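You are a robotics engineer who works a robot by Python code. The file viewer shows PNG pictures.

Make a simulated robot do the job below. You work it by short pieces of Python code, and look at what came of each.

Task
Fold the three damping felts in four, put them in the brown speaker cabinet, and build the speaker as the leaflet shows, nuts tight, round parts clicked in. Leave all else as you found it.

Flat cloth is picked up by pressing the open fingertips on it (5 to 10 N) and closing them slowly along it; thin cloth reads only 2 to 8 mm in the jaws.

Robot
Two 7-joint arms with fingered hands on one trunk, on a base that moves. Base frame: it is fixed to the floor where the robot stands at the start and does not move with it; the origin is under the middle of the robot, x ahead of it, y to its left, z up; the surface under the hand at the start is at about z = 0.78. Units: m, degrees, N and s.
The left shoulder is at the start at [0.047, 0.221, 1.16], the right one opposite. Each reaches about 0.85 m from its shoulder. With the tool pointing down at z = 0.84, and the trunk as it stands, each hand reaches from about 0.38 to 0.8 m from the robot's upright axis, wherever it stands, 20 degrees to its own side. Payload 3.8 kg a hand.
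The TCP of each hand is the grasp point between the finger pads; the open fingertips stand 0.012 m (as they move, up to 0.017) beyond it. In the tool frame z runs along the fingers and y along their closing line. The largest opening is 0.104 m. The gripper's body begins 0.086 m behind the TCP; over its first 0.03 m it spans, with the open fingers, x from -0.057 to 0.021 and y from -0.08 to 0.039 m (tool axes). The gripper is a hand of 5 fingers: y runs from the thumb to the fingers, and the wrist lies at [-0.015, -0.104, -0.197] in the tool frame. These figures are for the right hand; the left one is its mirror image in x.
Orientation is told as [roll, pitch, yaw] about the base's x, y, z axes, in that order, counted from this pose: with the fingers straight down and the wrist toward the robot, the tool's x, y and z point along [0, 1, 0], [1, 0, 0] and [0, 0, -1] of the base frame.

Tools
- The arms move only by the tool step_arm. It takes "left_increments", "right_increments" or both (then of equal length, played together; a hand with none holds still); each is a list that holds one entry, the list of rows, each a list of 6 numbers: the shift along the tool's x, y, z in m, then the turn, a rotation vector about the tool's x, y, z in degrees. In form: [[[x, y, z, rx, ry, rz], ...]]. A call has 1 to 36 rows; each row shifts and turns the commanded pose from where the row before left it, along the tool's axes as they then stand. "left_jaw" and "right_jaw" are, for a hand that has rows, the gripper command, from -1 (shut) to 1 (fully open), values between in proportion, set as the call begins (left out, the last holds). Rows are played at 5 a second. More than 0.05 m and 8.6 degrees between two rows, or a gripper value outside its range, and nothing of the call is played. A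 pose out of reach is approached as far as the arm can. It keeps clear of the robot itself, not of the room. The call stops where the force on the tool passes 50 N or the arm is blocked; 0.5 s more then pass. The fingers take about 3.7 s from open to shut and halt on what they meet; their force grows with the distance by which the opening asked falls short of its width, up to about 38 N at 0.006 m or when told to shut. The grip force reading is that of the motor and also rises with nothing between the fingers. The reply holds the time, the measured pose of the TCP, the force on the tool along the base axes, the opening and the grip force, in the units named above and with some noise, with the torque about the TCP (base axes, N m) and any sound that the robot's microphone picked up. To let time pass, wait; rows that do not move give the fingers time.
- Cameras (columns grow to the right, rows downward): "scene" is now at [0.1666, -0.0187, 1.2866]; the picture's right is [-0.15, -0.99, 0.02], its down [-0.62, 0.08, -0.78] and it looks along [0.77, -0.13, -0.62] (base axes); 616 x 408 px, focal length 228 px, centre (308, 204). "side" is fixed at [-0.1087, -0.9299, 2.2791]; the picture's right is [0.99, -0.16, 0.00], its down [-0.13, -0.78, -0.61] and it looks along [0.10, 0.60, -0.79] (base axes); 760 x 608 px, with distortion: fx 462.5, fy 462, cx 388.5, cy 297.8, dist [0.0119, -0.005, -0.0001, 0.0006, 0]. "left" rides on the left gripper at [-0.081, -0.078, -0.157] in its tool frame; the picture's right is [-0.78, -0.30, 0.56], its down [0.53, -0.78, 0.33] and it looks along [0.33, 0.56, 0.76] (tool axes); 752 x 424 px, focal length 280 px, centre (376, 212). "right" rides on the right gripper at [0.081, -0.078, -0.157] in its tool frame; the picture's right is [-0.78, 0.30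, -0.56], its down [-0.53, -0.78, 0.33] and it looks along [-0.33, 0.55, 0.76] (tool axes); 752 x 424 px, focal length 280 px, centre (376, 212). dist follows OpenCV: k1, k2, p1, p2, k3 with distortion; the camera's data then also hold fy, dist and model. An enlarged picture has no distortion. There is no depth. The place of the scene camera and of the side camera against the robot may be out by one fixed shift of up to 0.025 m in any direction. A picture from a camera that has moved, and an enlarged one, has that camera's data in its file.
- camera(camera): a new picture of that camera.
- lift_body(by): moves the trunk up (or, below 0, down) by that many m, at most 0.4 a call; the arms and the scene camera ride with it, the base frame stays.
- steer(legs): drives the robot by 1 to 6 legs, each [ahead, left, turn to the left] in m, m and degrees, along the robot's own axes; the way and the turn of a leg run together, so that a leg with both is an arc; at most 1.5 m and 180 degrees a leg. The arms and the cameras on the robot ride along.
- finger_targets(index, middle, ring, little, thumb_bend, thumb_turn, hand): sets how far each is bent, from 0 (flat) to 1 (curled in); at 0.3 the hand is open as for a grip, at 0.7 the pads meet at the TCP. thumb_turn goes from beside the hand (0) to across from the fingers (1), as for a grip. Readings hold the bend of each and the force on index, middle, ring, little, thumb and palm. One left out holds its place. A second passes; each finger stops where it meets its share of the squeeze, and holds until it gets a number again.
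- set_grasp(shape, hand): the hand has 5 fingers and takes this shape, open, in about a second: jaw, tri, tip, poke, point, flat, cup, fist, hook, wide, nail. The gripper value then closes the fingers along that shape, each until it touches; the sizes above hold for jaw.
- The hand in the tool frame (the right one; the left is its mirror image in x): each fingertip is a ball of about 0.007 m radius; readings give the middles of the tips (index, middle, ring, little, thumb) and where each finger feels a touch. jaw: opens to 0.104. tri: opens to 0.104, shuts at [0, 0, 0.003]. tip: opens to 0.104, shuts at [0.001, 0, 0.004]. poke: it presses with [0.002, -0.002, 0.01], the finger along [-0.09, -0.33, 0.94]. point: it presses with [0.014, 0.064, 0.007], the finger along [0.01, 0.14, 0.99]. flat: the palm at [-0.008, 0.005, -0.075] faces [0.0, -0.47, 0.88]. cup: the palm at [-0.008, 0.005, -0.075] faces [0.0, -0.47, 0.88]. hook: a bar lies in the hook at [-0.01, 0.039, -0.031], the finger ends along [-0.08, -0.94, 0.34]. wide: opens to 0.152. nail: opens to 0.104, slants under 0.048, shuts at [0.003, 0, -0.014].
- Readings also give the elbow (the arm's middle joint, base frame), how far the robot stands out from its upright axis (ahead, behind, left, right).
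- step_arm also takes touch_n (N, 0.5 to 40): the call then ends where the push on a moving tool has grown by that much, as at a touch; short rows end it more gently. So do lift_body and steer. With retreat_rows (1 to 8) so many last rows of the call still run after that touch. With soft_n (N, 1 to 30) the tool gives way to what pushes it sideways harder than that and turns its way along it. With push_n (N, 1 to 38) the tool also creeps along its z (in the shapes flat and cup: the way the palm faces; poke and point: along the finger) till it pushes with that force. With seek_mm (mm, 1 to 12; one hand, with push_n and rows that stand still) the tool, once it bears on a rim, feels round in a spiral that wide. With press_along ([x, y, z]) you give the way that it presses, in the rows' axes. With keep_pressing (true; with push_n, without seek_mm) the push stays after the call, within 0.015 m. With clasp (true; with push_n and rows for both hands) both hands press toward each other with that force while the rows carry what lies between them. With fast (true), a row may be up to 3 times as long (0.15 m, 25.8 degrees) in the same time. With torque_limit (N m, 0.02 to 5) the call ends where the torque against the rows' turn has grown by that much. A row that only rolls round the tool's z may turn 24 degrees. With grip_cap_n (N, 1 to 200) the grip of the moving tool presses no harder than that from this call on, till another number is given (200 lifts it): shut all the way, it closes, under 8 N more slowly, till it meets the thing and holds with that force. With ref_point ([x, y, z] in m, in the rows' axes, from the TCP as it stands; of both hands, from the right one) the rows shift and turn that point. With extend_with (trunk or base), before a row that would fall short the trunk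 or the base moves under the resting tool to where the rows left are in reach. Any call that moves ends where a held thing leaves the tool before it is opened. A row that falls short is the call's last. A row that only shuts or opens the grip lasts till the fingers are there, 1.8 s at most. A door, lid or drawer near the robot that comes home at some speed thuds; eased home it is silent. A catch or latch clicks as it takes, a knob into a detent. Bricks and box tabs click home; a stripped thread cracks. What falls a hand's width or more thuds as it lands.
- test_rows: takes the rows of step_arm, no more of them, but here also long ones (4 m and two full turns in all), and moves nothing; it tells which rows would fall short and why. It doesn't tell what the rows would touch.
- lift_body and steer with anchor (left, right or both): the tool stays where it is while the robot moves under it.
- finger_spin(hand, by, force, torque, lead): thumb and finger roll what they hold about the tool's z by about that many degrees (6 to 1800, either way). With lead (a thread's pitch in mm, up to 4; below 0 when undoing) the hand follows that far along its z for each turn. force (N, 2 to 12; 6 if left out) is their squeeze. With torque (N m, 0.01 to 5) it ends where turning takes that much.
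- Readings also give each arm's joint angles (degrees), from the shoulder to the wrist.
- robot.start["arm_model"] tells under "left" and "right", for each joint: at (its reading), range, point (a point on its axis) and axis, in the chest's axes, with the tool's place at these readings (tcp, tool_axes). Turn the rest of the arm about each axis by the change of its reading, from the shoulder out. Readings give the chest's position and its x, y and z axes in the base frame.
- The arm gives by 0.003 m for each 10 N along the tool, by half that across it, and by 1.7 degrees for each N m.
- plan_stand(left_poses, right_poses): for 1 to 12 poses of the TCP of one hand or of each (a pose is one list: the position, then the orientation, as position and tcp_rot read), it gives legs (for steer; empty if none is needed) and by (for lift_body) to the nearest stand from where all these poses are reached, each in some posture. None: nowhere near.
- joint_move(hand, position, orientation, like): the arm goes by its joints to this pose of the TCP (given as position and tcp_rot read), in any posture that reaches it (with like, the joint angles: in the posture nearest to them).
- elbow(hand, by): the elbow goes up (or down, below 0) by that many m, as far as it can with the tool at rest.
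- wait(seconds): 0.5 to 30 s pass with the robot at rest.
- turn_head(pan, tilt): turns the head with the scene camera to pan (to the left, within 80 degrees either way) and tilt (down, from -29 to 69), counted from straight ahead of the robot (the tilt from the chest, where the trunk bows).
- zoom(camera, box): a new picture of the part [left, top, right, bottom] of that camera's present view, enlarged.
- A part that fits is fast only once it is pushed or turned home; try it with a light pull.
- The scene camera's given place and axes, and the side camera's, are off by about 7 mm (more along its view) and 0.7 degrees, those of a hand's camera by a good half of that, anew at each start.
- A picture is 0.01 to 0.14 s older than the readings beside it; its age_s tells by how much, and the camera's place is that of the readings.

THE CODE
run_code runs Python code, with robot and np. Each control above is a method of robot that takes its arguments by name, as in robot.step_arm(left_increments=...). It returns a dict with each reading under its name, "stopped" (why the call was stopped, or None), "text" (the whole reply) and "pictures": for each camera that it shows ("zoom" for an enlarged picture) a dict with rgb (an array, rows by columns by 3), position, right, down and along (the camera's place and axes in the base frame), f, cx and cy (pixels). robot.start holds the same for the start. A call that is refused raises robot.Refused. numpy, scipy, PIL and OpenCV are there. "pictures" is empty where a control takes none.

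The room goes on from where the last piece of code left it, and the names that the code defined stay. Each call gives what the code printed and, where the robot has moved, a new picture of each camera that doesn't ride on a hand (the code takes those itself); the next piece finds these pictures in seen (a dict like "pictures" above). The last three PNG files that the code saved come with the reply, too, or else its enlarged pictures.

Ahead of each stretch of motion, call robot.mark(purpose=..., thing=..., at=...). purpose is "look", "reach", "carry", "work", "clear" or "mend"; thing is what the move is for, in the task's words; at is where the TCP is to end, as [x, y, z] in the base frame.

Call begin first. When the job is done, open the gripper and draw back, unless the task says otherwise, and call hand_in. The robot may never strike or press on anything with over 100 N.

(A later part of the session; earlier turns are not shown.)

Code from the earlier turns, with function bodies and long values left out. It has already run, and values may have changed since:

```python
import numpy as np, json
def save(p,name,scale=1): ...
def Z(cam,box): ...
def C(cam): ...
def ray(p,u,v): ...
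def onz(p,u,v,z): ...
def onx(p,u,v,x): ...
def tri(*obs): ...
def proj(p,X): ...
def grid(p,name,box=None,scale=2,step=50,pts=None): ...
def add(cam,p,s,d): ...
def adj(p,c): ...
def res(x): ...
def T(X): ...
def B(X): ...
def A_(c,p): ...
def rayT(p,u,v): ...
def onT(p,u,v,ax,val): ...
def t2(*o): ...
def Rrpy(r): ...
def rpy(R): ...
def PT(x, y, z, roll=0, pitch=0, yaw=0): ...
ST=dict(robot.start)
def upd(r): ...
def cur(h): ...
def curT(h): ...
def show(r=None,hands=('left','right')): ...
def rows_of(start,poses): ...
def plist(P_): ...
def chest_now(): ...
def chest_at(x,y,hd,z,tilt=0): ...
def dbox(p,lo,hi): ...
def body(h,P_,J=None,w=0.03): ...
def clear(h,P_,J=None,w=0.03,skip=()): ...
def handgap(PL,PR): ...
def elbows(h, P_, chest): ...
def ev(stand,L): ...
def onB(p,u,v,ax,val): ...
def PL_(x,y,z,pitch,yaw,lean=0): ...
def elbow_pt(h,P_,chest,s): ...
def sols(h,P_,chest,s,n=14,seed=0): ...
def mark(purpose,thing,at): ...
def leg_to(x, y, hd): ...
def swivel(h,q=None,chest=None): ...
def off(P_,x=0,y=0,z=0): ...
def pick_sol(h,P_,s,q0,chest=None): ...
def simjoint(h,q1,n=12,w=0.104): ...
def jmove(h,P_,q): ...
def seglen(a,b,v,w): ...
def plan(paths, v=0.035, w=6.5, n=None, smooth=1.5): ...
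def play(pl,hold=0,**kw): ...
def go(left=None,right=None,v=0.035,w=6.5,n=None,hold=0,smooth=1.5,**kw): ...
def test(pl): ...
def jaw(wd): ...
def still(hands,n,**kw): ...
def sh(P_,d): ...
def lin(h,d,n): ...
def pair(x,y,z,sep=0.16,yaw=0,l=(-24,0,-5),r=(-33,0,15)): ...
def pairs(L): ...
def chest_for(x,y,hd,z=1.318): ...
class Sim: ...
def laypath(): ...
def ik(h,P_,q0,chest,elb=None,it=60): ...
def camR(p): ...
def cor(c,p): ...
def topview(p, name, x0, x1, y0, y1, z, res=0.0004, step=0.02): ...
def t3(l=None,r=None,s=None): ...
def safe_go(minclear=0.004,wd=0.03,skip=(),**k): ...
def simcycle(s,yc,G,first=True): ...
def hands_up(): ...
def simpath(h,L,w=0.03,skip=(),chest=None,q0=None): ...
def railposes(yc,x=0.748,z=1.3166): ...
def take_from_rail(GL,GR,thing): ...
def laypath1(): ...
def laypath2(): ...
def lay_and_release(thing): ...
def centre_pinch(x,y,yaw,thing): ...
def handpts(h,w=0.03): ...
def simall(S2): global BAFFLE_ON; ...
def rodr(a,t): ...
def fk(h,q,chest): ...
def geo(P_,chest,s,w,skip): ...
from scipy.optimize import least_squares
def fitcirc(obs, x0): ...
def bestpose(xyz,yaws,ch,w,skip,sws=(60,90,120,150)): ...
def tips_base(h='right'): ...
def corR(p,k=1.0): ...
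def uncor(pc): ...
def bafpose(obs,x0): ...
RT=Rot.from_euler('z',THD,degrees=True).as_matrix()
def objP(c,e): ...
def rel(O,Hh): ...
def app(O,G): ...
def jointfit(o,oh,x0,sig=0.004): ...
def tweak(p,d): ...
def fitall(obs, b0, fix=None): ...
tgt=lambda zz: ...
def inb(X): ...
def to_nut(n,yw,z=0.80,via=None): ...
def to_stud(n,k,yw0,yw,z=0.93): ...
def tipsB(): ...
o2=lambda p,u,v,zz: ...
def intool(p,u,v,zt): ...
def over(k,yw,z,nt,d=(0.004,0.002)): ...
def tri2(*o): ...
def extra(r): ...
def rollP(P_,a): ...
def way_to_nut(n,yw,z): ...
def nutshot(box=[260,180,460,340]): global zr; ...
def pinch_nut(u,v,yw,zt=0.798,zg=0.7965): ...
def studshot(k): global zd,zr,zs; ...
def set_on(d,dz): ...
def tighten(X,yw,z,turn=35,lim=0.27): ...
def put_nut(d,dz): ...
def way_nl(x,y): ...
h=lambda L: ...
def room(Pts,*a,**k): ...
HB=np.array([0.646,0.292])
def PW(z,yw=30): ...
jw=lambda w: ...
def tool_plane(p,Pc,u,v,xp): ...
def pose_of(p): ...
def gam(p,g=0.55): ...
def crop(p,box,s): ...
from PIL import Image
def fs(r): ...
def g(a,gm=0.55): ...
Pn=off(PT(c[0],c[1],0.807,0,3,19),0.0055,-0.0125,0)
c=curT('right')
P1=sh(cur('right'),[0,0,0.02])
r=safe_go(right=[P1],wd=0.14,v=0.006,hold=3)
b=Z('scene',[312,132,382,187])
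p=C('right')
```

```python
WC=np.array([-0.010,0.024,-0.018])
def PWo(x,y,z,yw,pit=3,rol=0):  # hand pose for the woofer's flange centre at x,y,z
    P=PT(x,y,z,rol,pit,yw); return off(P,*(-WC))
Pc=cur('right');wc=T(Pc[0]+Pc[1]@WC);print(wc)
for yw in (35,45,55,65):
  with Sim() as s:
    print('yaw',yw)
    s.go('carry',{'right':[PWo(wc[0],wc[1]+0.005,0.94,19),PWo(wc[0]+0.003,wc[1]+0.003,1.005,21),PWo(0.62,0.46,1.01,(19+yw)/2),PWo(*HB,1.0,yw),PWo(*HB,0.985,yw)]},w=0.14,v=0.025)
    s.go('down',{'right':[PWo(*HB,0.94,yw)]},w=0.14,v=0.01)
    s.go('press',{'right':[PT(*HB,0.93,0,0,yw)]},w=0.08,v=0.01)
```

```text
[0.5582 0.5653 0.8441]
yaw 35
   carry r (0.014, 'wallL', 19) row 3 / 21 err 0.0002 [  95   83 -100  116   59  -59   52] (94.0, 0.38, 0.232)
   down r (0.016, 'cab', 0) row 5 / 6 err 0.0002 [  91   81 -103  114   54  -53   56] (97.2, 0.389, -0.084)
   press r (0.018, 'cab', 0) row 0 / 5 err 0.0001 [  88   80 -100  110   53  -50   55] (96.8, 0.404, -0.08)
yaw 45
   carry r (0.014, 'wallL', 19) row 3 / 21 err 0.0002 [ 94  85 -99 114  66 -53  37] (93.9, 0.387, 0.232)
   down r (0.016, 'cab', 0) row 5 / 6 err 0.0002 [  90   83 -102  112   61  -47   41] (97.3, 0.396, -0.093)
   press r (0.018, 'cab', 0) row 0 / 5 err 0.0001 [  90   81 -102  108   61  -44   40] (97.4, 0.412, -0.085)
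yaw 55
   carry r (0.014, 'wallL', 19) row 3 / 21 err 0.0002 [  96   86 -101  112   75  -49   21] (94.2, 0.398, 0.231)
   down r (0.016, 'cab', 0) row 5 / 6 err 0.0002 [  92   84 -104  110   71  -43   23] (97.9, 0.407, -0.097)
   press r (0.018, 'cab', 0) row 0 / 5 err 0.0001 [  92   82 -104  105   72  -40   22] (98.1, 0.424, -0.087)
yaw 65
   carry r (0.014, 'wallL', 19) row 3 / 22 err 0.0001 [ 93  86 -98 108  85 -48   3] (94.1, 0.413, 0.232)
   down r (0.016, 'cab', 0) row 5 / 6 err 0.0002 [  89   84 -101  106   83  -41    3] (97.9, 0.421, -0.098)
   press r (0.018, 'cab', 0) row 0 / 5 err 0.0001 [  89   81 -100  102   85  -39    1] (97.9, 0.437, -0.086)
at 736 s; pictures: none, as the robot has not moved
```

```python
YW=40
W=[PWo(wc[0],wc[1]+0.004,0.94,19),PWo(wc[0]+0.003,wc[1]+0.003,1.005,21),PWo(0.62,0.46,1.01,(19+YW)/2),PWo(*HB,1.0,YW),PWo(*HB,0.982,YW)]
mark('carry','woofer',W[-1][0])
r=safe_go(right=W,wd=0.14,v=[0.02,0.022,0.025,0.025,0.015],smooth=2);fs(r)
print(curT('right'),ST['right_joint angles'],T(ST['right_elbow']))
pR=C('right');save(pR,'r.png',2)
pD=Z('side',[505,215,600,320]);save(pD,'d.png')
pS=C('scene');save(pS,'s.png',2)
```

```text
['right_position: [0.6695, 0.1266, 0.9656]']
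['right_tcp_rot: [-0.2, 2.8, 26.1]']
['right_wrist_force: [0.2, 0.4, -3.7]']
['right_width: 0.1056']
['right_gripper_force: 21.1']
['right_bend: [0.13, 0.17, 0.15, 0.03, 0.0, 1.0]']
['right_finger forces: [9.6, 6.9, 4.8, 0.0, 20.7, 0.0]']
['right_fingertips: [[0.0077, 0.0832, -0.0128], [-0.011, 0.0818, -0.0098], [-0.0277, 0.0808, -0.0139], [-0.0449, 0.075, -0.0347], [-0.0131, -0.0349, 0.0039]]']
['right_touch: [[0.0072, 0.0752, -0.0228], [-0.0108, 0.0771, -0.0191], [-0.0266, 0.0764, -0.0215], -, [-0.0117, -0.0294, -0.0128]]']
stopped None
["right joints allow a turn about the tool's z of: [140.0, -190.0]", 'stops so far: 3']
[ 0.6198  0.283   0.9656 -0.2     2.8    39.9373] [116.9, 82.2, -123.4, 115.0, 62.9, -53.4, 46.9] [ 0.4442 -0.0895  1.2319]
at 742 s; pictures: scene, side, r.png, d.png, s.png
```

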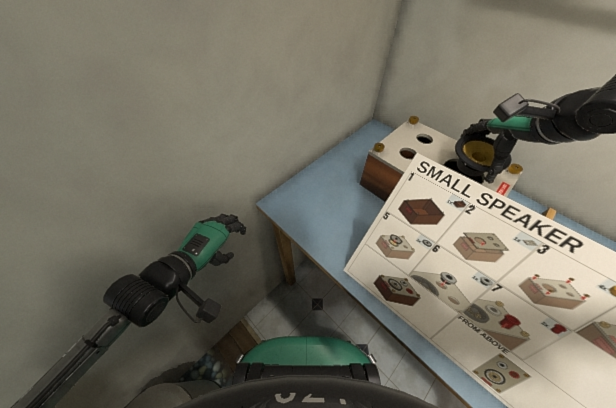

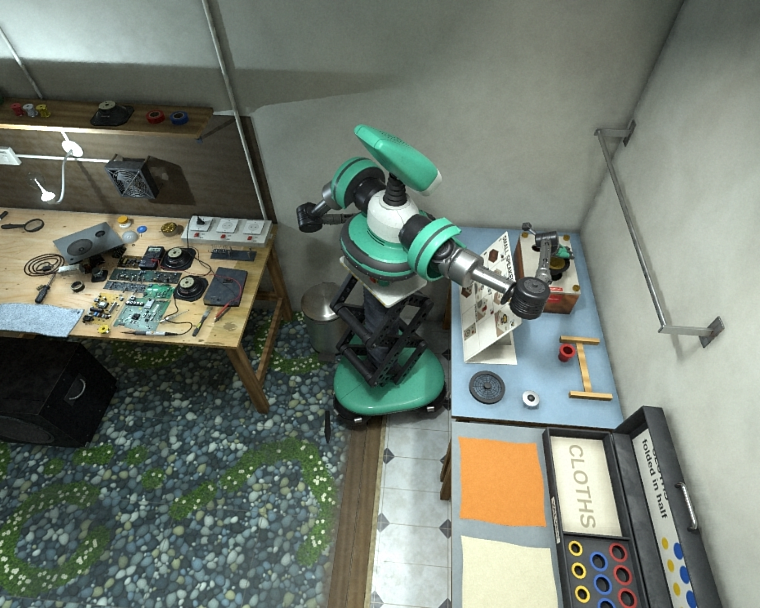

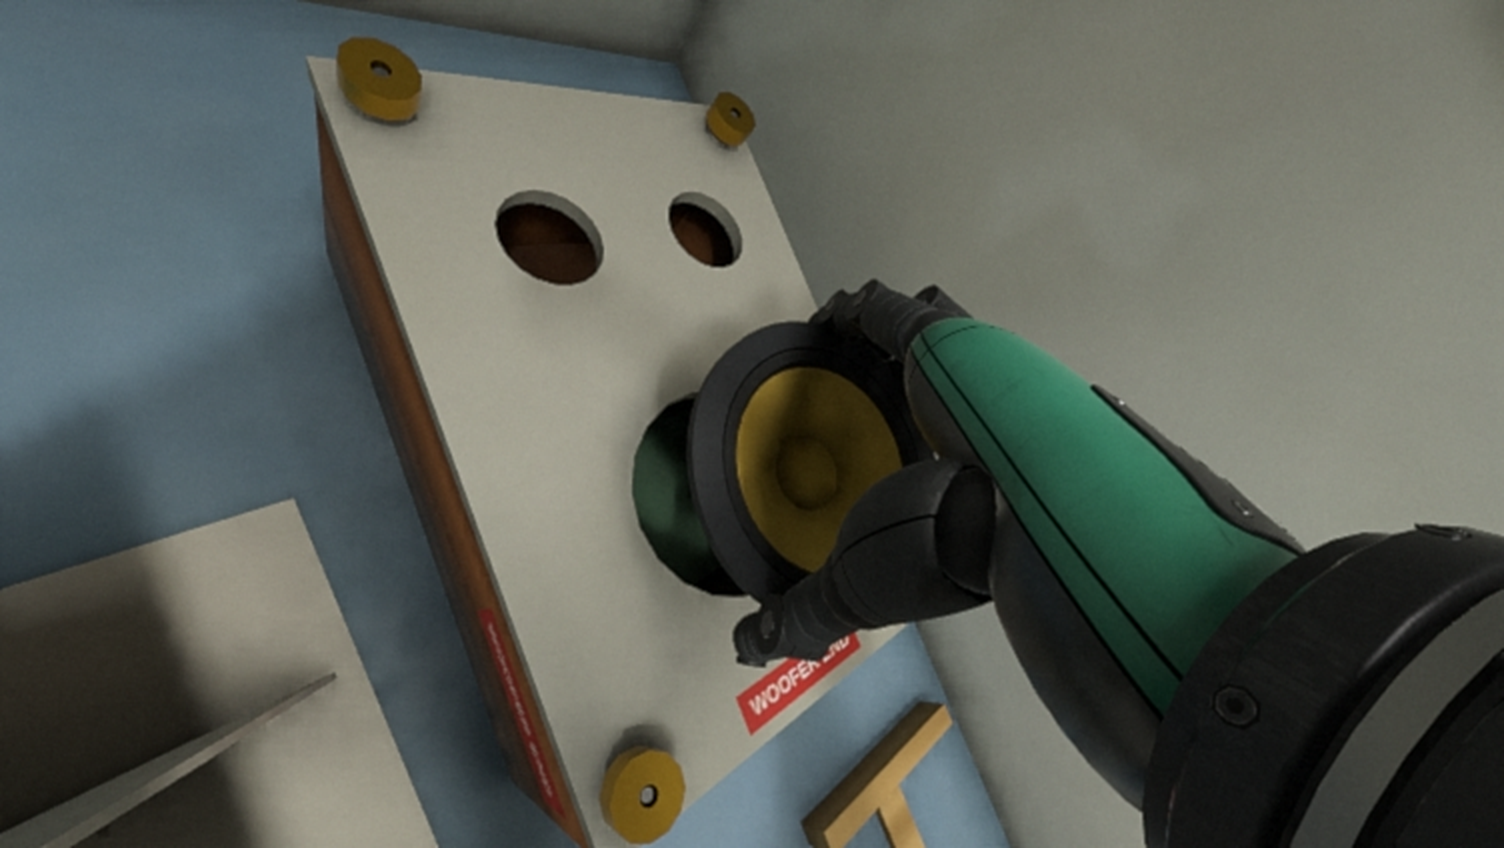

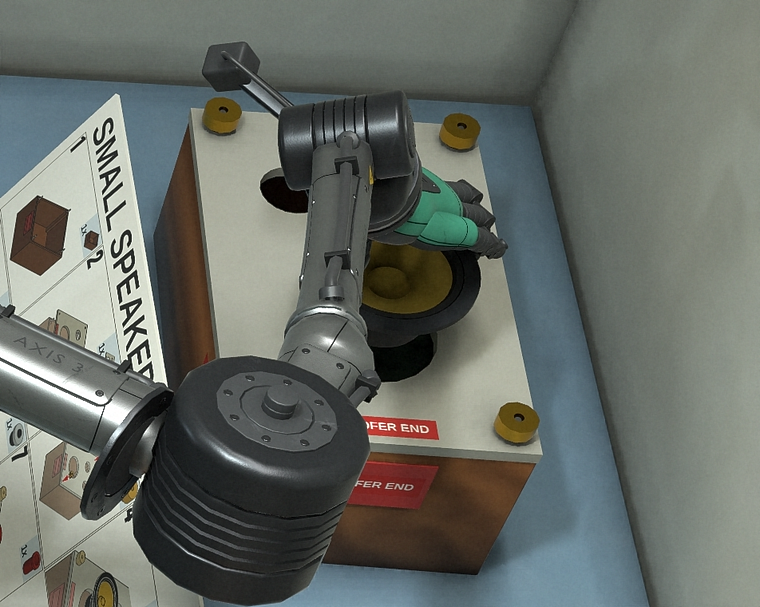

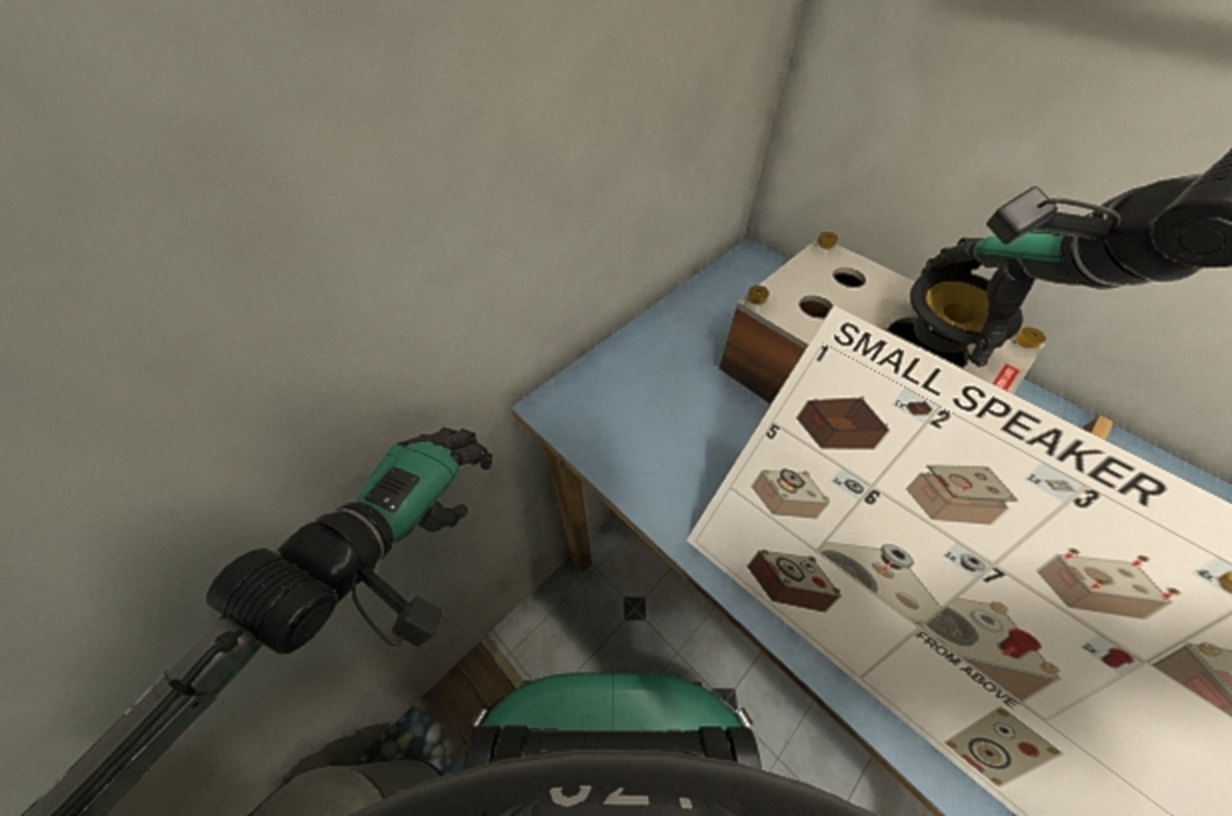

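```python
q=corR(pR)
big=[(696,393),(670,404),(647,425),(636,452),(632,485),(637,522),(652,553),(677,580),(705,592),(740,597)]
tw=[(496,215),(505,197),(530,190),(560,195),(585,212),(600,235),(603,258),(592,277),(565,285),(535,278),(510,257),(498,235)]
po=[(668,210),(675,195),(695,192),(718,202),(735,222),(742,245),(737,262),(720,267),(698,261),(678,242)]
def circ2(P):
    P=np.array(P)[:,:2];A=np.c_[2*P,np.ones(len(P))];s=np.linalg.lstsq(A,(P**2).sum(1),rcond=None)[0];rr=np.sqrt(s[2]+s[0]**2+s[1]**2)
    return np.round([s[0],s[1],rr,np.std(np.hypot(*(P-s[:2]).T))],4)
for z in (0.911,0.915,0.919):
    print(z,[circ2([o2(q,u,v,z) for u,v in L]) for L in (big,tw,po)])
    print('  nuts',[np.round(o2(q,u,v,z+0.015)[:2],4) for u,v in((380,68),(735,112),(648,795))])
zR=Z('right',[300,140,480,320]);Image.fromarray(g(zR,0.5)).resize((1504,848),Image.LANCZOS).save('a.png')
zS=Z('scene',[435,115,525,190]);Image.fromarray(g(zS,0.5)).resize((1232,816),Image.LANCZOS).save('b.png')
```

```text
0.911 [array([0.6485, 0.2961, 0.0467, 0.0003]), array([0.6139, 0.4258, 0.0227, 0.0004]), array([0.6969, 0.4248, 0.022 , 0.0004])]
  nuts [array([0.5676, 0.4887]), array([0.7368, 0.4855]), array([0.5639, 0.2158])]
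0.915 [array([0.6459, 0.2962, 0.0458, 0.0003]), array([0.6119, 0.4235, 0.0223, 0.0004]), array([0.6934, 0.4225, 0.0216, 0.0004])]
  nuts [array([0.5664, 0.4849]), array([0.7322, 0.4818]), array([0.5628, 0.2175])]
0.919 [array([0.6432, 0.2963, 0.0449, 0.0003]), array([0.61  , 0.4211, 0.0219, 0.0003]), array([0.6899, 0.4202, 0.0212, 0.0004])]
  nuts [array([0.5652, 0.4811]), array([0.7276, 0.478 ]), array([0.5617, 0.2192])]
at 742 s; pictures: a.png, b.png
```

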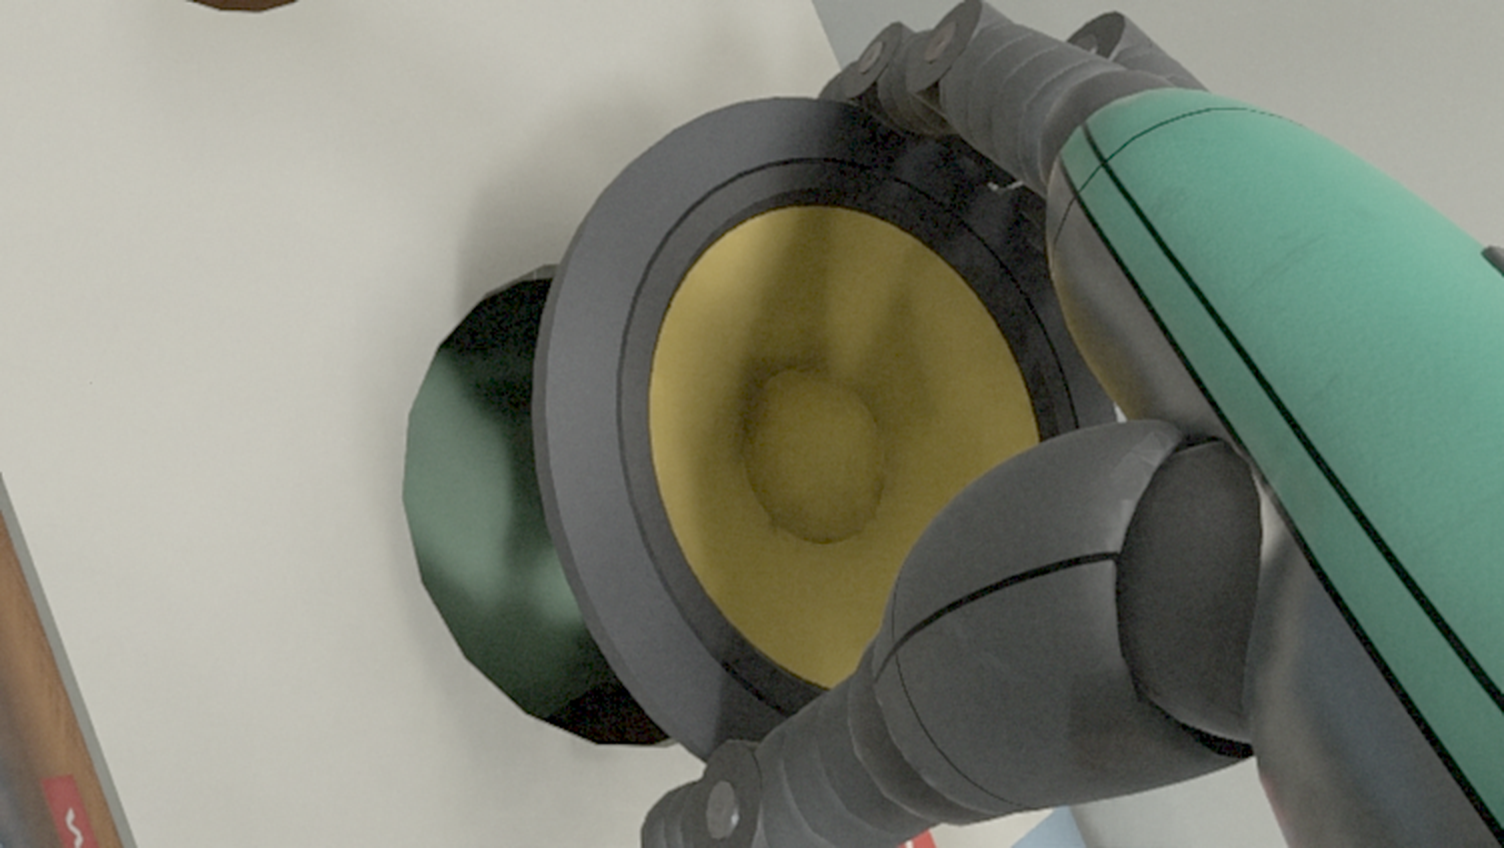

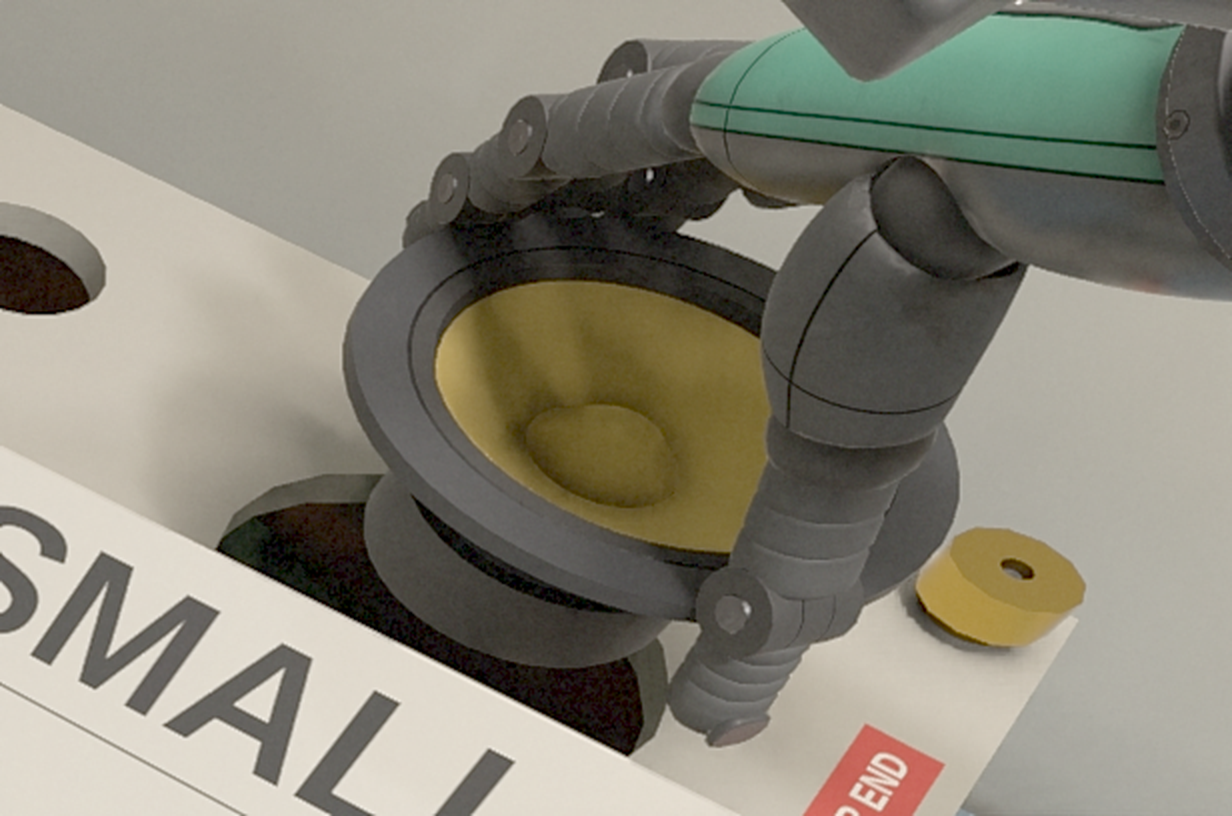

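```python
def fit3(obs,x0,fixr=None):
    # obs: (pic,pts2x,ring index); unknown centre(3), tilt(2), radii
    nr=1+max(o[2] for o in obs)
    def res(x):
        c_=B(x[:3]);n=RT@np.array([x[3],x[4],1.]);n/=np.linalg.norm(n);o=[]
        for p,pts,k in obs:
            for u,v in pts:
                o_,d_=ray(p,u/2,v/2);o_=np.array(o_);d_=np.array(d_);t=((c_-o_)@n)/(d_@n);o.append(np.linalg.norm(o_+t*d_-c_)-x[5+k])
        if fixr:
            for k,v in fixr.items(): o.append(10*(x[5+k]-v))
        return o
    s=least_squares(res,x0);return np.round(s.x,4),round(float(np.std(s.fun)),5)
l1=[(810,160),(740,175),(690,210),(650,265),(625,335),(618,410),(626,490),(652,565),(695,635),(740,682),(783,712),(880,168),(950,205),(1005,265),(1050,340),(1076,420)]
o1=[(780,97),(700,118),(640,155),(590,215),(560,275),(547,350),(546,430),(558,520),(585,600),(630,675),(680,735)]
l2=[(570,247),(500,255),(445,283),(415,320),(409,360),(425,410),(470,463),(540,515),(620,550),(700,568),(650,255),(720,275)]
o2_=[(400,252),(365,290),(348,335),(355,385),(390,440),(450,495),(530,545),(610,578),(690,595),(680,233),(770,265),(940,428),(958,480)]
qR=corR(zR);qS=cor('S',zS)
x0=[0.646,0.292,0.983,0,0,0.043,0.053]
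print(fit3([(qR,l1,0),(qR,o1,1)],x0,{1:0.053}))
print(fit3([(qS,l2,0),(qS,o2_,1)],x0,{1:0.053}))
print(fit3([(qR,l1,0),(qR,o1,1),(qS,l2,0),(qS,o2_,1)],x0))
Pc=cur('right');print(T(Pc[0]+Pc[1]@WC))
print([np.round(T(Pc[0]+Pc[1]@np.array(t)),4) for t in ST['right_fingertips']])
print([np.round(T(Pc[0]+Pc[1]@np.array(t)),4) for t in [[0.0072, 0.0752, -0.0228], [-0.0108, 0.0771, -0.0191], [-0.0266, 0.0764, -0.0215],[-0.0117, -0.0294, -0.0128]]])
hb=[(405,490),(412,405),(440,342),(485,295),(540,266),(420,580),(465,655),(528,714),(598,744),(660,745)]
print(circ2([o2(qR,u,v,0.915) for u,v in hb]))
hs=[(218,545),(232,515),(275,485),(325,473),(380,473),(662,640),(668,690),(660,728),(635,755)]
print(circ2([o2(qS,u,v,0.917) for u,v in hs]))
```

```text
(array([ 0.644 ,  0.2913,  0.983 , -0.0665, -0.0458,  0.0426,  0.053 ]), 0.00023)
(array([ 0.6436,  0.287 ,  0.9847, -0.0511, -0.0027,  0.0434,  0.053 ]), 0.00066)
(array([ 0.6419,  0.2887,  0.9858, -0.0411, -0.0166,  0.0431,  0.0534]), 0.00127)
[0.6452 0.2914 0.9824]
[array([0.679 , 0.3427, 0.9743]), array([0.6898, 0.3274, 0.9714]), array([0.6999, 0.3141, 0.9756]), array([0.7073, 0.2979, 0.9968]), array([0.6013, 0.2505, 0.9635])]
[array([0.6736, 0.3376, 0.9847]), array([0.6864, 0.3249, 0.9809]), array([0.6961, 0.3124, 0.9834]), array([0.6052, 0.2557, 0.9799])]
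[0.6468 0.2964 0.0463 0.0002]
[0.6462 0.2912 0.0463 0.0003]
at 742 s; pictures: none, as the robot has not moved
```

```python
Pc=cur('right');WC=Pc[1].T@(B([0.644,0.2913,0.983])-Pc[0]);print(WC)
HB=np.array([0.6465,0.2962]);tg=HB+0.0012*np.array([np.cos(np.radians(40)),np.sin(np.radians(40))])
W=[PWo(*tg,0.968,40,6),PWo(*tg,0.947,40,6)]
mark('carry','woofer',PWo(*tg,0.938,40,6)[0])
r=safe_go(right=W,wd=0.14,v=0.01,skip=('cab',),minclear=0.003);fs(r)
r=go(right=[PWo(*tg,0.934,40,6)],v=0.003,touch_n=2.5);fs(r)
print(curT('right'));Pc=cur('right');print(T(Pc[0]+Pc[1]@WC));print([np.round(T(Pc[0]+Pc[1]@np.array(t)),4) for t in ST['right_fingertips']])
zR=Z('right',[290,140,470,320]);Image.fromarray(g(zR,0.5)).resize((1504,848),Image.LANCZOS).save('a.png')
zS=Z('scene',[425,125,515,200]);Image.fromarray(g(zS,0.5)).resize((1232,816),Image.LANCZOS).save('b.png')
```

```text
[-0.0093  0.023  -0.0185]
['right_position: [0.6739, 0.1314, 0.9309]']
['right_tcp_rot: [0.0, 6.0, 26.2]']
['right_wrist_force: [0.2, 0.5, -3.8]']
['right_width: 0.1056']
['right_gripper_force: 21.1']
['right_bend: [0.13, 0.17, 0.15, 0.03, 0.0, 1.0]']
['right_finger forces: [9.5, 7.1, 5.0, 0.1, 20.7, 0.0]']
['right_fingertips: [[0.0077, 0.0832, -0.0128], [-0.011, 0.0818, -0.0098], [-0.0277, 0.0808, -0.0139], [-0.0449, 0.075, -0.0347], [-0.0131, -0.0349, 0.0039]]']
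['right_touch: [[0.0071, 0.0754, -0.0229], [-0.0111, 0.0776, -0.0186], [-0.0271, 0.0763, -0.021], -, [-0.012, -0.0284, -0.0121]]']
stopped None
["right joints allow a turn about the tool's z of: [150.0, -180.0]", 'stops so far: 3']
['right_position: [0.6733, 0.1311, 0.9224]']
['right_tcp_rot: [-0.1, 6.1, 26.2]']
['right_wrist_force: [0.4, 0.6, -1.9]']
['right_width: 0.1056']
['right_gripper_force: 21.8']
['right_bend: [0.13, 0.17, 0.15, 0.03, 0.0, 1.0]']
['right_finger forces: [9.2, 6.8, 5.0, 0.0, 22.3, 0.0]']
['right_fingertips: [[0.0077, 0.0832, -0.0128], [-0.011, 0.0818, -0.0098], [-0.0277, 0.0808, -0.0139], [-0.0449, 0.075, -0.0347], [-0.0135, -0.0346, 0.0038]]']
['right_touch: [[0.0067, 0.075, -0.0228], [-0.0109, 0.0785, -0.0192], [-0.027, 0.0763, -0.0204], -, [-0.0118, -0.029, -0.0089]]']
stopped stopped in row 6 (right hand): the force on the tool changed by as much as was asked; the commanded pose now lies on the row's line, as far along as the tool got
["right joints allow a turn about the tool's z of: [150.0, -180.0]", 'stops so far: 3', "stopped in row 6 (right hand): the force on the tool changed by as much as was asked; the commanded pose now lies on the row's line, as far along as the tool got"]
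[ 0.6224  0.2883  0.9224 -0.1     6.1    40.0373]
[0.6474 0.2972 0.9384]
[array([0.6818, 0.3483, 0.9263]), array([0.6925, 0.3329, 0.9235]), array([0.7029, 0.3198, 0.9277]), array([0.7112, 0.3043, 0.949 ]), array([0.6044, 0.2556, 0.9223])]
at 745 s; pictures: scene, side, a.png, b.png
```

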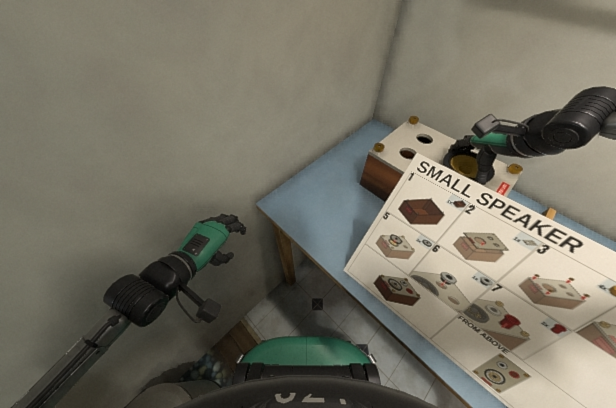

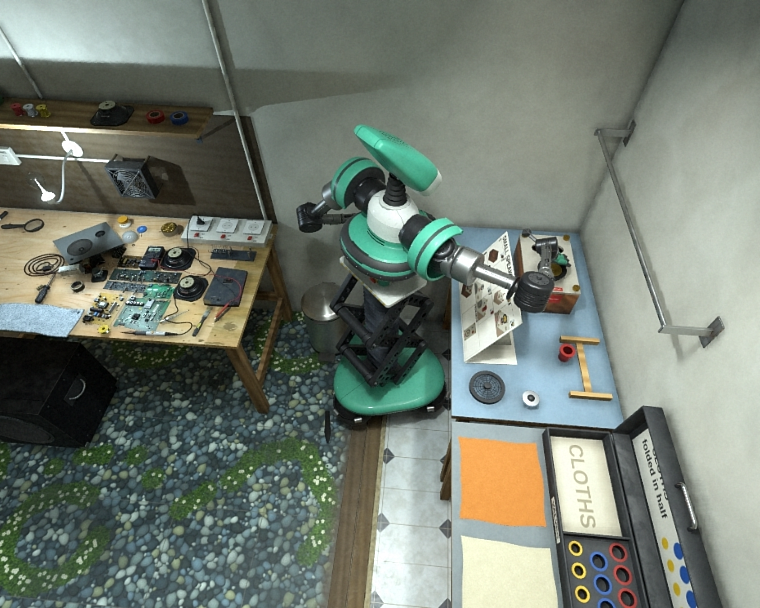

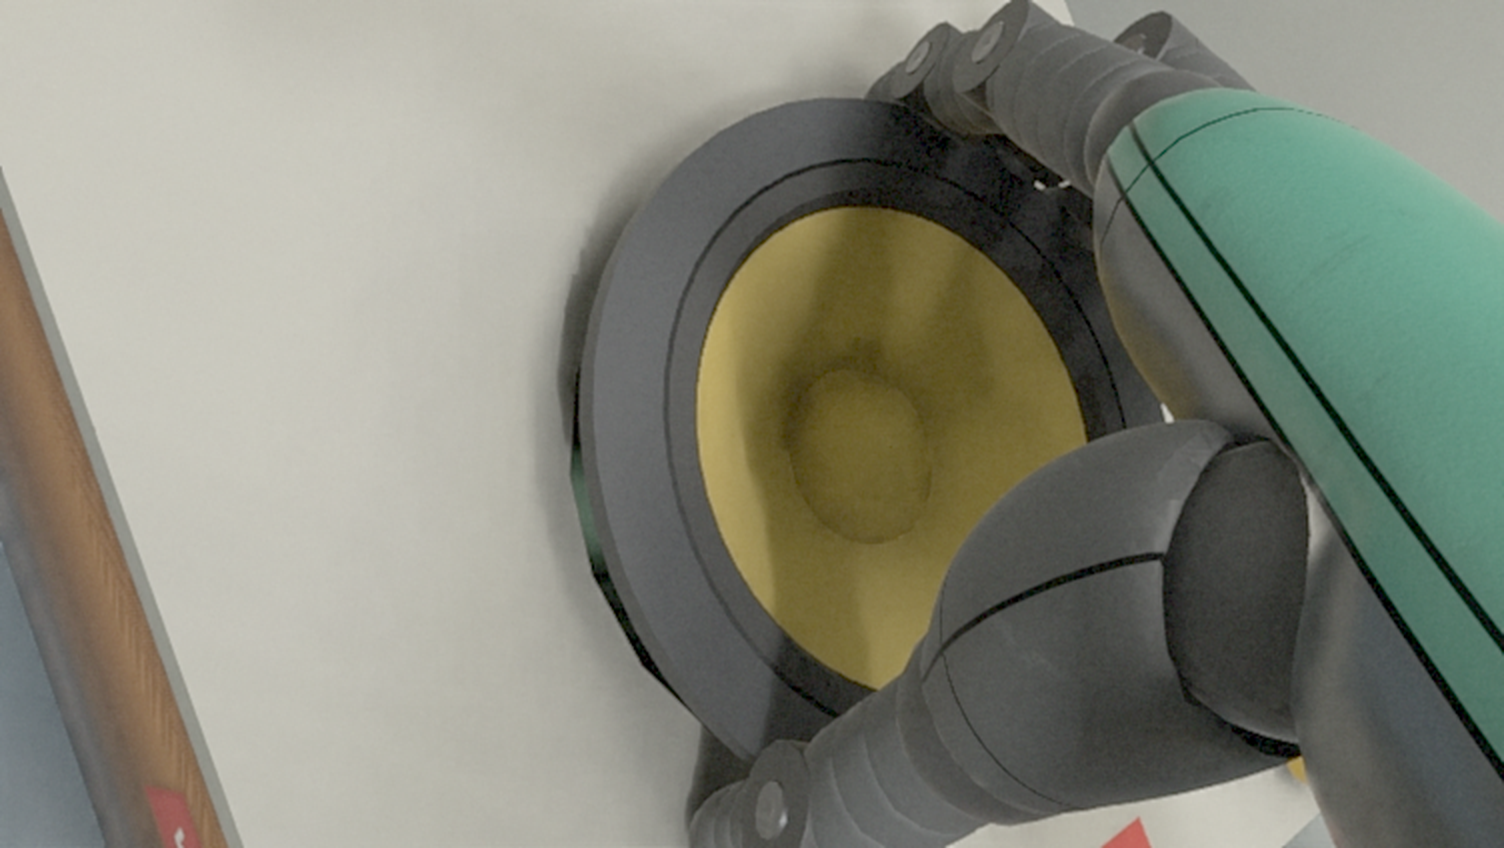

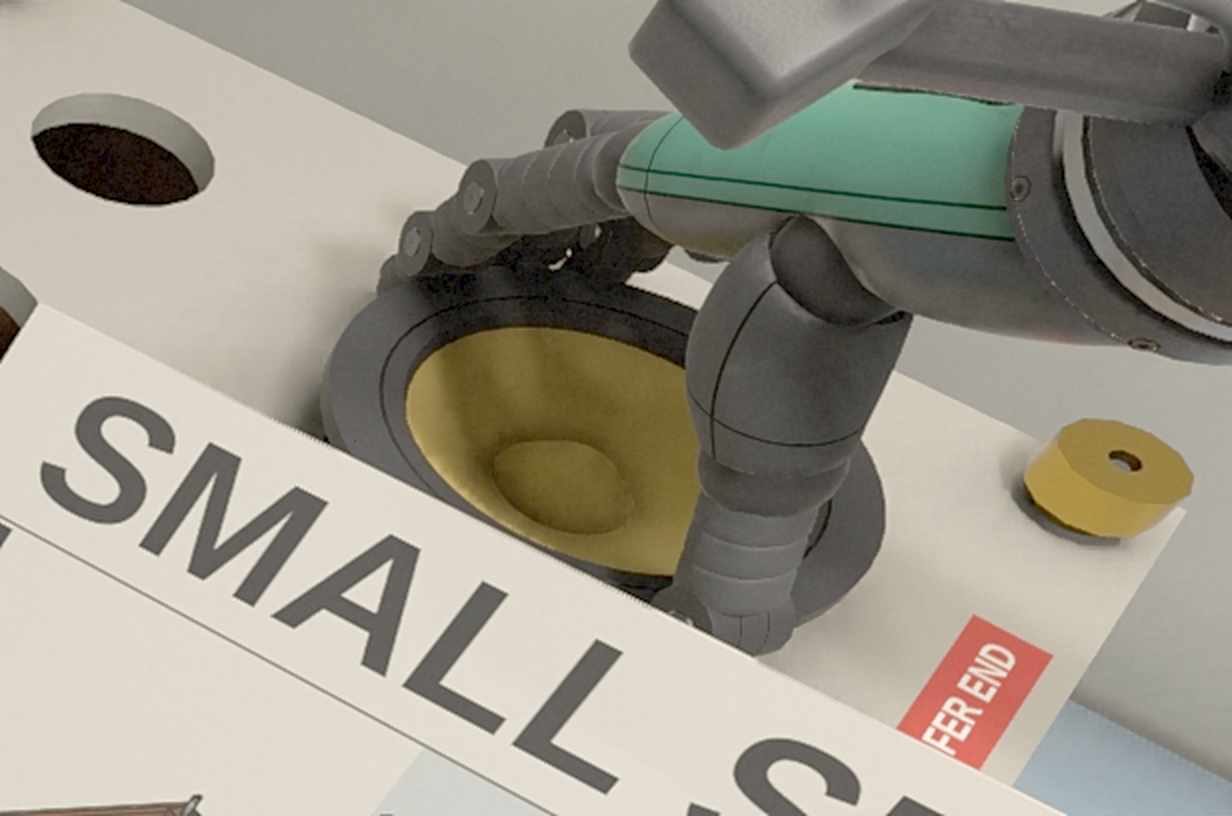

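```python
mark('clear','woofer',cur('right')[0])
r=still(['right'],3,right_jaw=1.0);fs(r)
zR=Z('right',[290,140,470,320]);Image.fromarray(g(zR,0.5)).resize((1504,848),Image.LANCZOS).save('a.png')
zS=Z('scene',[425,125,515,200]);Image.fromarray(g(zS,0.5)).resize((1232,816),Image.LANCZOS).save('b.png')
print(ST['right_shape'])
```

```text
['right_position: [0.6725, 0.1305, 0.9228]']
['right_tcp_rot: [0.0, 6.1, 26.2]']
['right_wrist_force: [0.2, 0.4, 0.2]']
['right_width: 0.1516']
['right_gripper_force: 0.1']
['right_bend: [0.14, 0.16, 0.13, 0.02, 0.0, 1.0]']
['right_finger forces: [0.0, 0.0, 0.0, 0.0, 0.0, 0.0]']
['right_fingertips: [[0.0055, 0.0832, -0.0136], [-0.011, 0.0835, -0.0124], [-0.0273, 0.0831, -0.0169], [-0.0449, 0.075, -0.0347], [-0.0003, -0.0839, -0.0155]]']
[]
stopped None
["right joints allow a turn about the tool's z of: [150.0, -180.0]", 'stops so far: 3']
wide
at 747 s; pictures: scene, side, a.png, b.png
```

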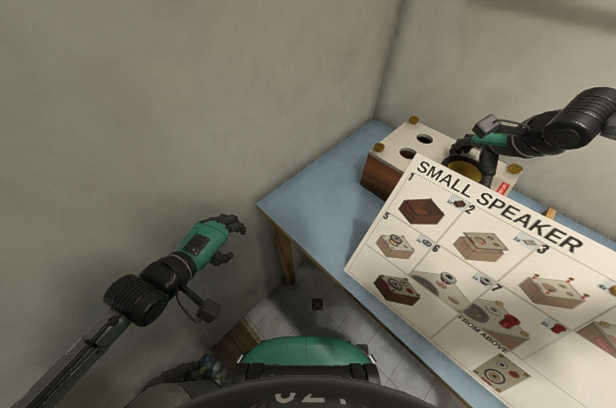

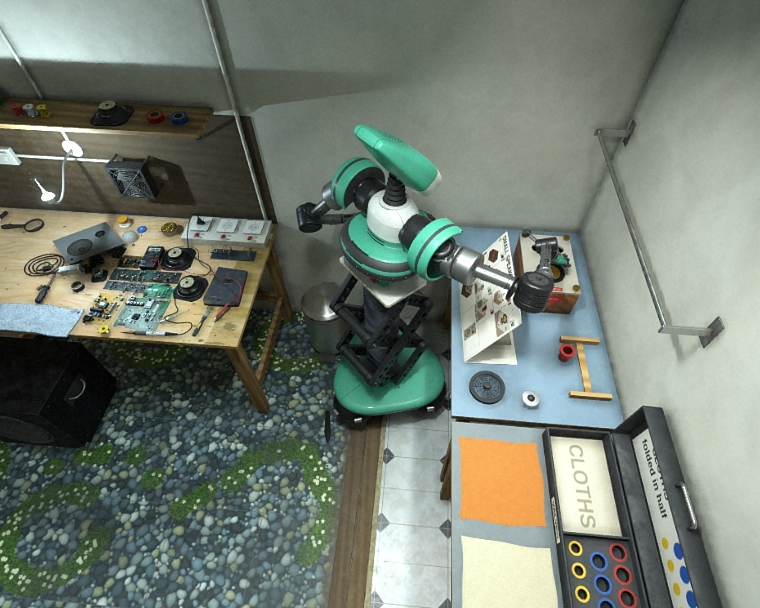

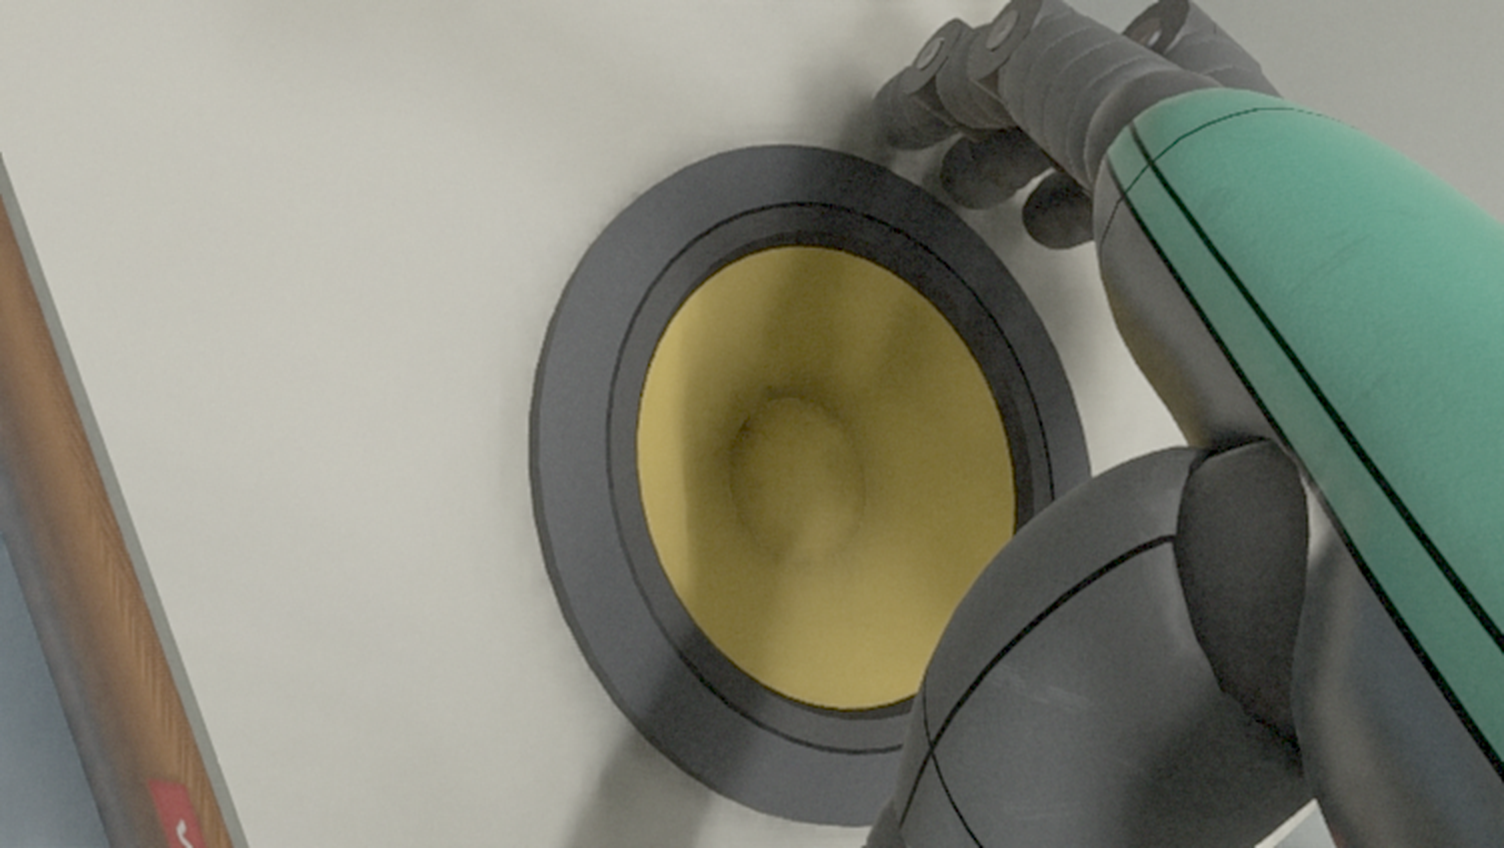

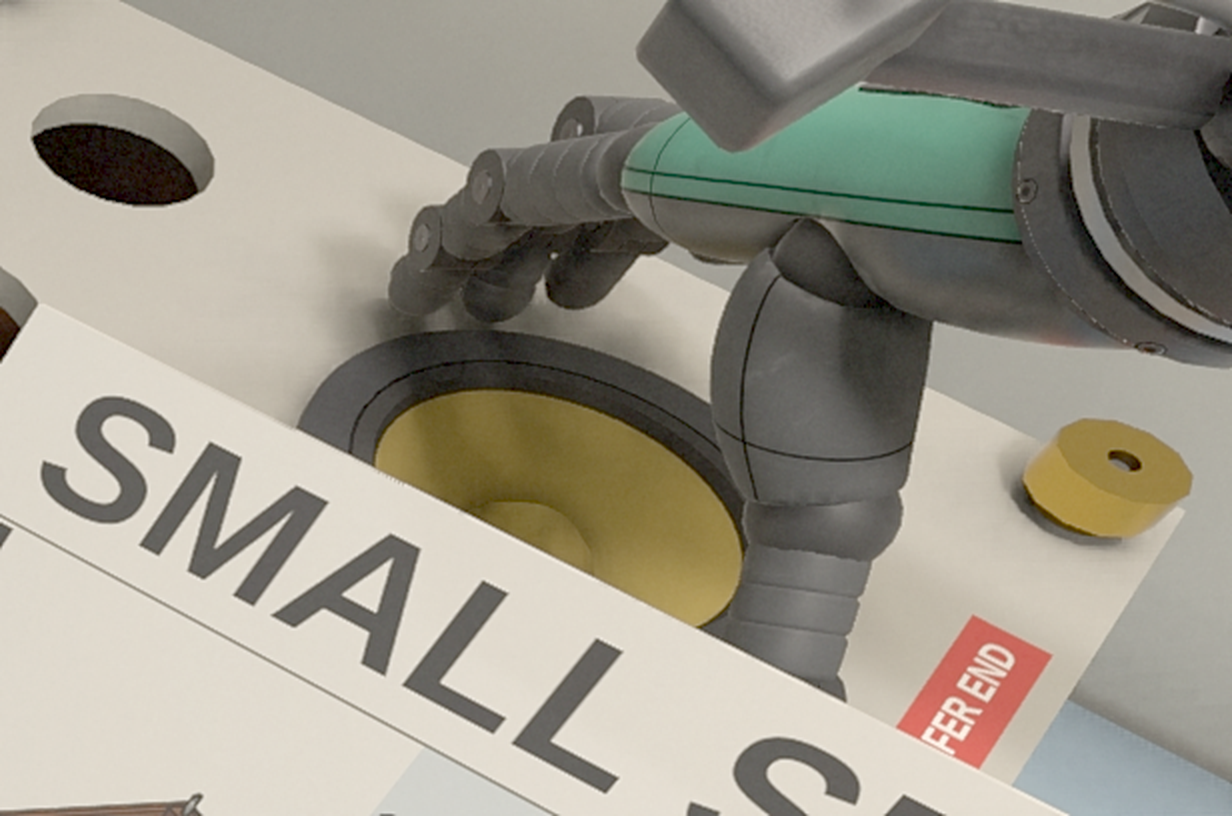

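```python
print(r['text'][-600:])
qR=corR(zR)
l1=[(800,203),(730,217),(670,262),(625,335),(608,420),(612,510),(640,590),(690,668),(760,728),(830,751),(890,749),(880,218),(950,268),(1010,345),(1045,430),(1053,495)]
o1=[(780,145),(700,162),(630,205),(570,285),(543,370),(538,450),(547,540),(580,625),(640,720),(720,790),(800,822),(860,826),(870,162),(950,210),(1020,290),(1070,390),(1090,470)]
print(fit3([(qR,l1,0),(qR,o1,1)],[0.646,0.296,0.92,0,0,0.043,0.053],{1:0.053}))
```

```text
0832, -0.0136], [-0.011, 0.0835, -0.0124], [-0.0273, 0.0831, -0.0169], [-0.0449, 0.075, -0.0347], [-0.0003, -0.0839, -0.0155]]
right_joint angles: [111.2, 77.1, -124.3, 109.5, 63.6, -49.1, 48.1]
right_elbow: [0.4282, -0.175, 1.232]
right joints allow a turn about the tool's z of: [150.0, -180.0]
trunk travel left (down, up): [-0.296, 0.161]
robot x, y, heading: [0.0726, 0.195, 30.8]
stands out: [0.58, 0.35, 0.45, 0.58]
chest position: [0.0675, 0.1826, 1.2273]
chest axes: [[0.8586, 0.5077, -0.0707], [-0.5085, 0.861, 0.0077], [0.0648, 0.0293, 0.9975]]
head pan, tilt: [-0.1, 50.0]
stops so far: 3
(array([ 0.646 ,  0.295 ,  0.9226,  0.0085, -0.0053,  0.043 ,  0.053 ]), 0.00024)
at 747 s; pictures: none, as the robot has not moved
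```

```python
HB=np.array([0.6462,0.2955])
def PPr(z,yw=40): return off(PT(*HB,z,0,-0.7,yw),0.002,0,0)
c=curT('right')
W=[PT(c[0]+0.006,c[1]+0.002,0.943,0,4,40),PPr(0.946),PPr(0.938)]
mark('reach','woofer',W[-1][0])
r=safe_go(right=W,wd=0.12,n=8,skip=('cab',),right_jaw=jw(0.081));fs(r)
zR=Z('right',[270,150,450,330]);Image.fromarray(g(zR,0.5)).resize((1504,848),Image.LANCZOS).save('a.png')
Pc=cur('right');print([np.round(np.hypot(*(T(Pc[0]+Pc[1]@np.array(t))[:2]-HB)),4) for t in ST['right_fingertips']],[np.round(T(Pc[0]+Pc[1]@np.array(t))[2]-0.007,4) for t in ST['right_fingertips']])
```

```text
['right_position: [0.6978, 0.1344, 0.9378]']
['right_tcp_rot: [-0.1, -0.7, 26.2]']
['right_wrist_force: [0.2, 0.4, 0.3]']
['right_width: 0.0885']
['right_gripper_force: 0.0']
['right_bend: [0.39, 0.3, 0.39, 0.39, 0.38, 0.98]']
['right_finger forces: [0.0, 0.0, 0.1, 0.1, 0.0, 0.1]']
['right_fingertips: [[0.0058, 0.0475, 0.004], [-0.0116, 0.0601, 0.0034], [-0.0265, 0.0474, -0.0005], [-0.0429, 0.0506, -0.0152], [0.0002, -0.0477, 0.0029]]']
[]
stopped None
["right joints allow a turn about the tool's z of: [150.0, -180.0]", 'stops so far: 3']
[np.float64(0.0488), np.float64(0.0615), np.float64(0.0539), np.float64(0.0654), np.float64(0.0471)] [np.float64(0.9274), np.float64(0.9282), np.float64(0.9319), np.float64(0.9467), np.float64(0.9273)]
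at 749 s; pictures: scene, side, a.png
```

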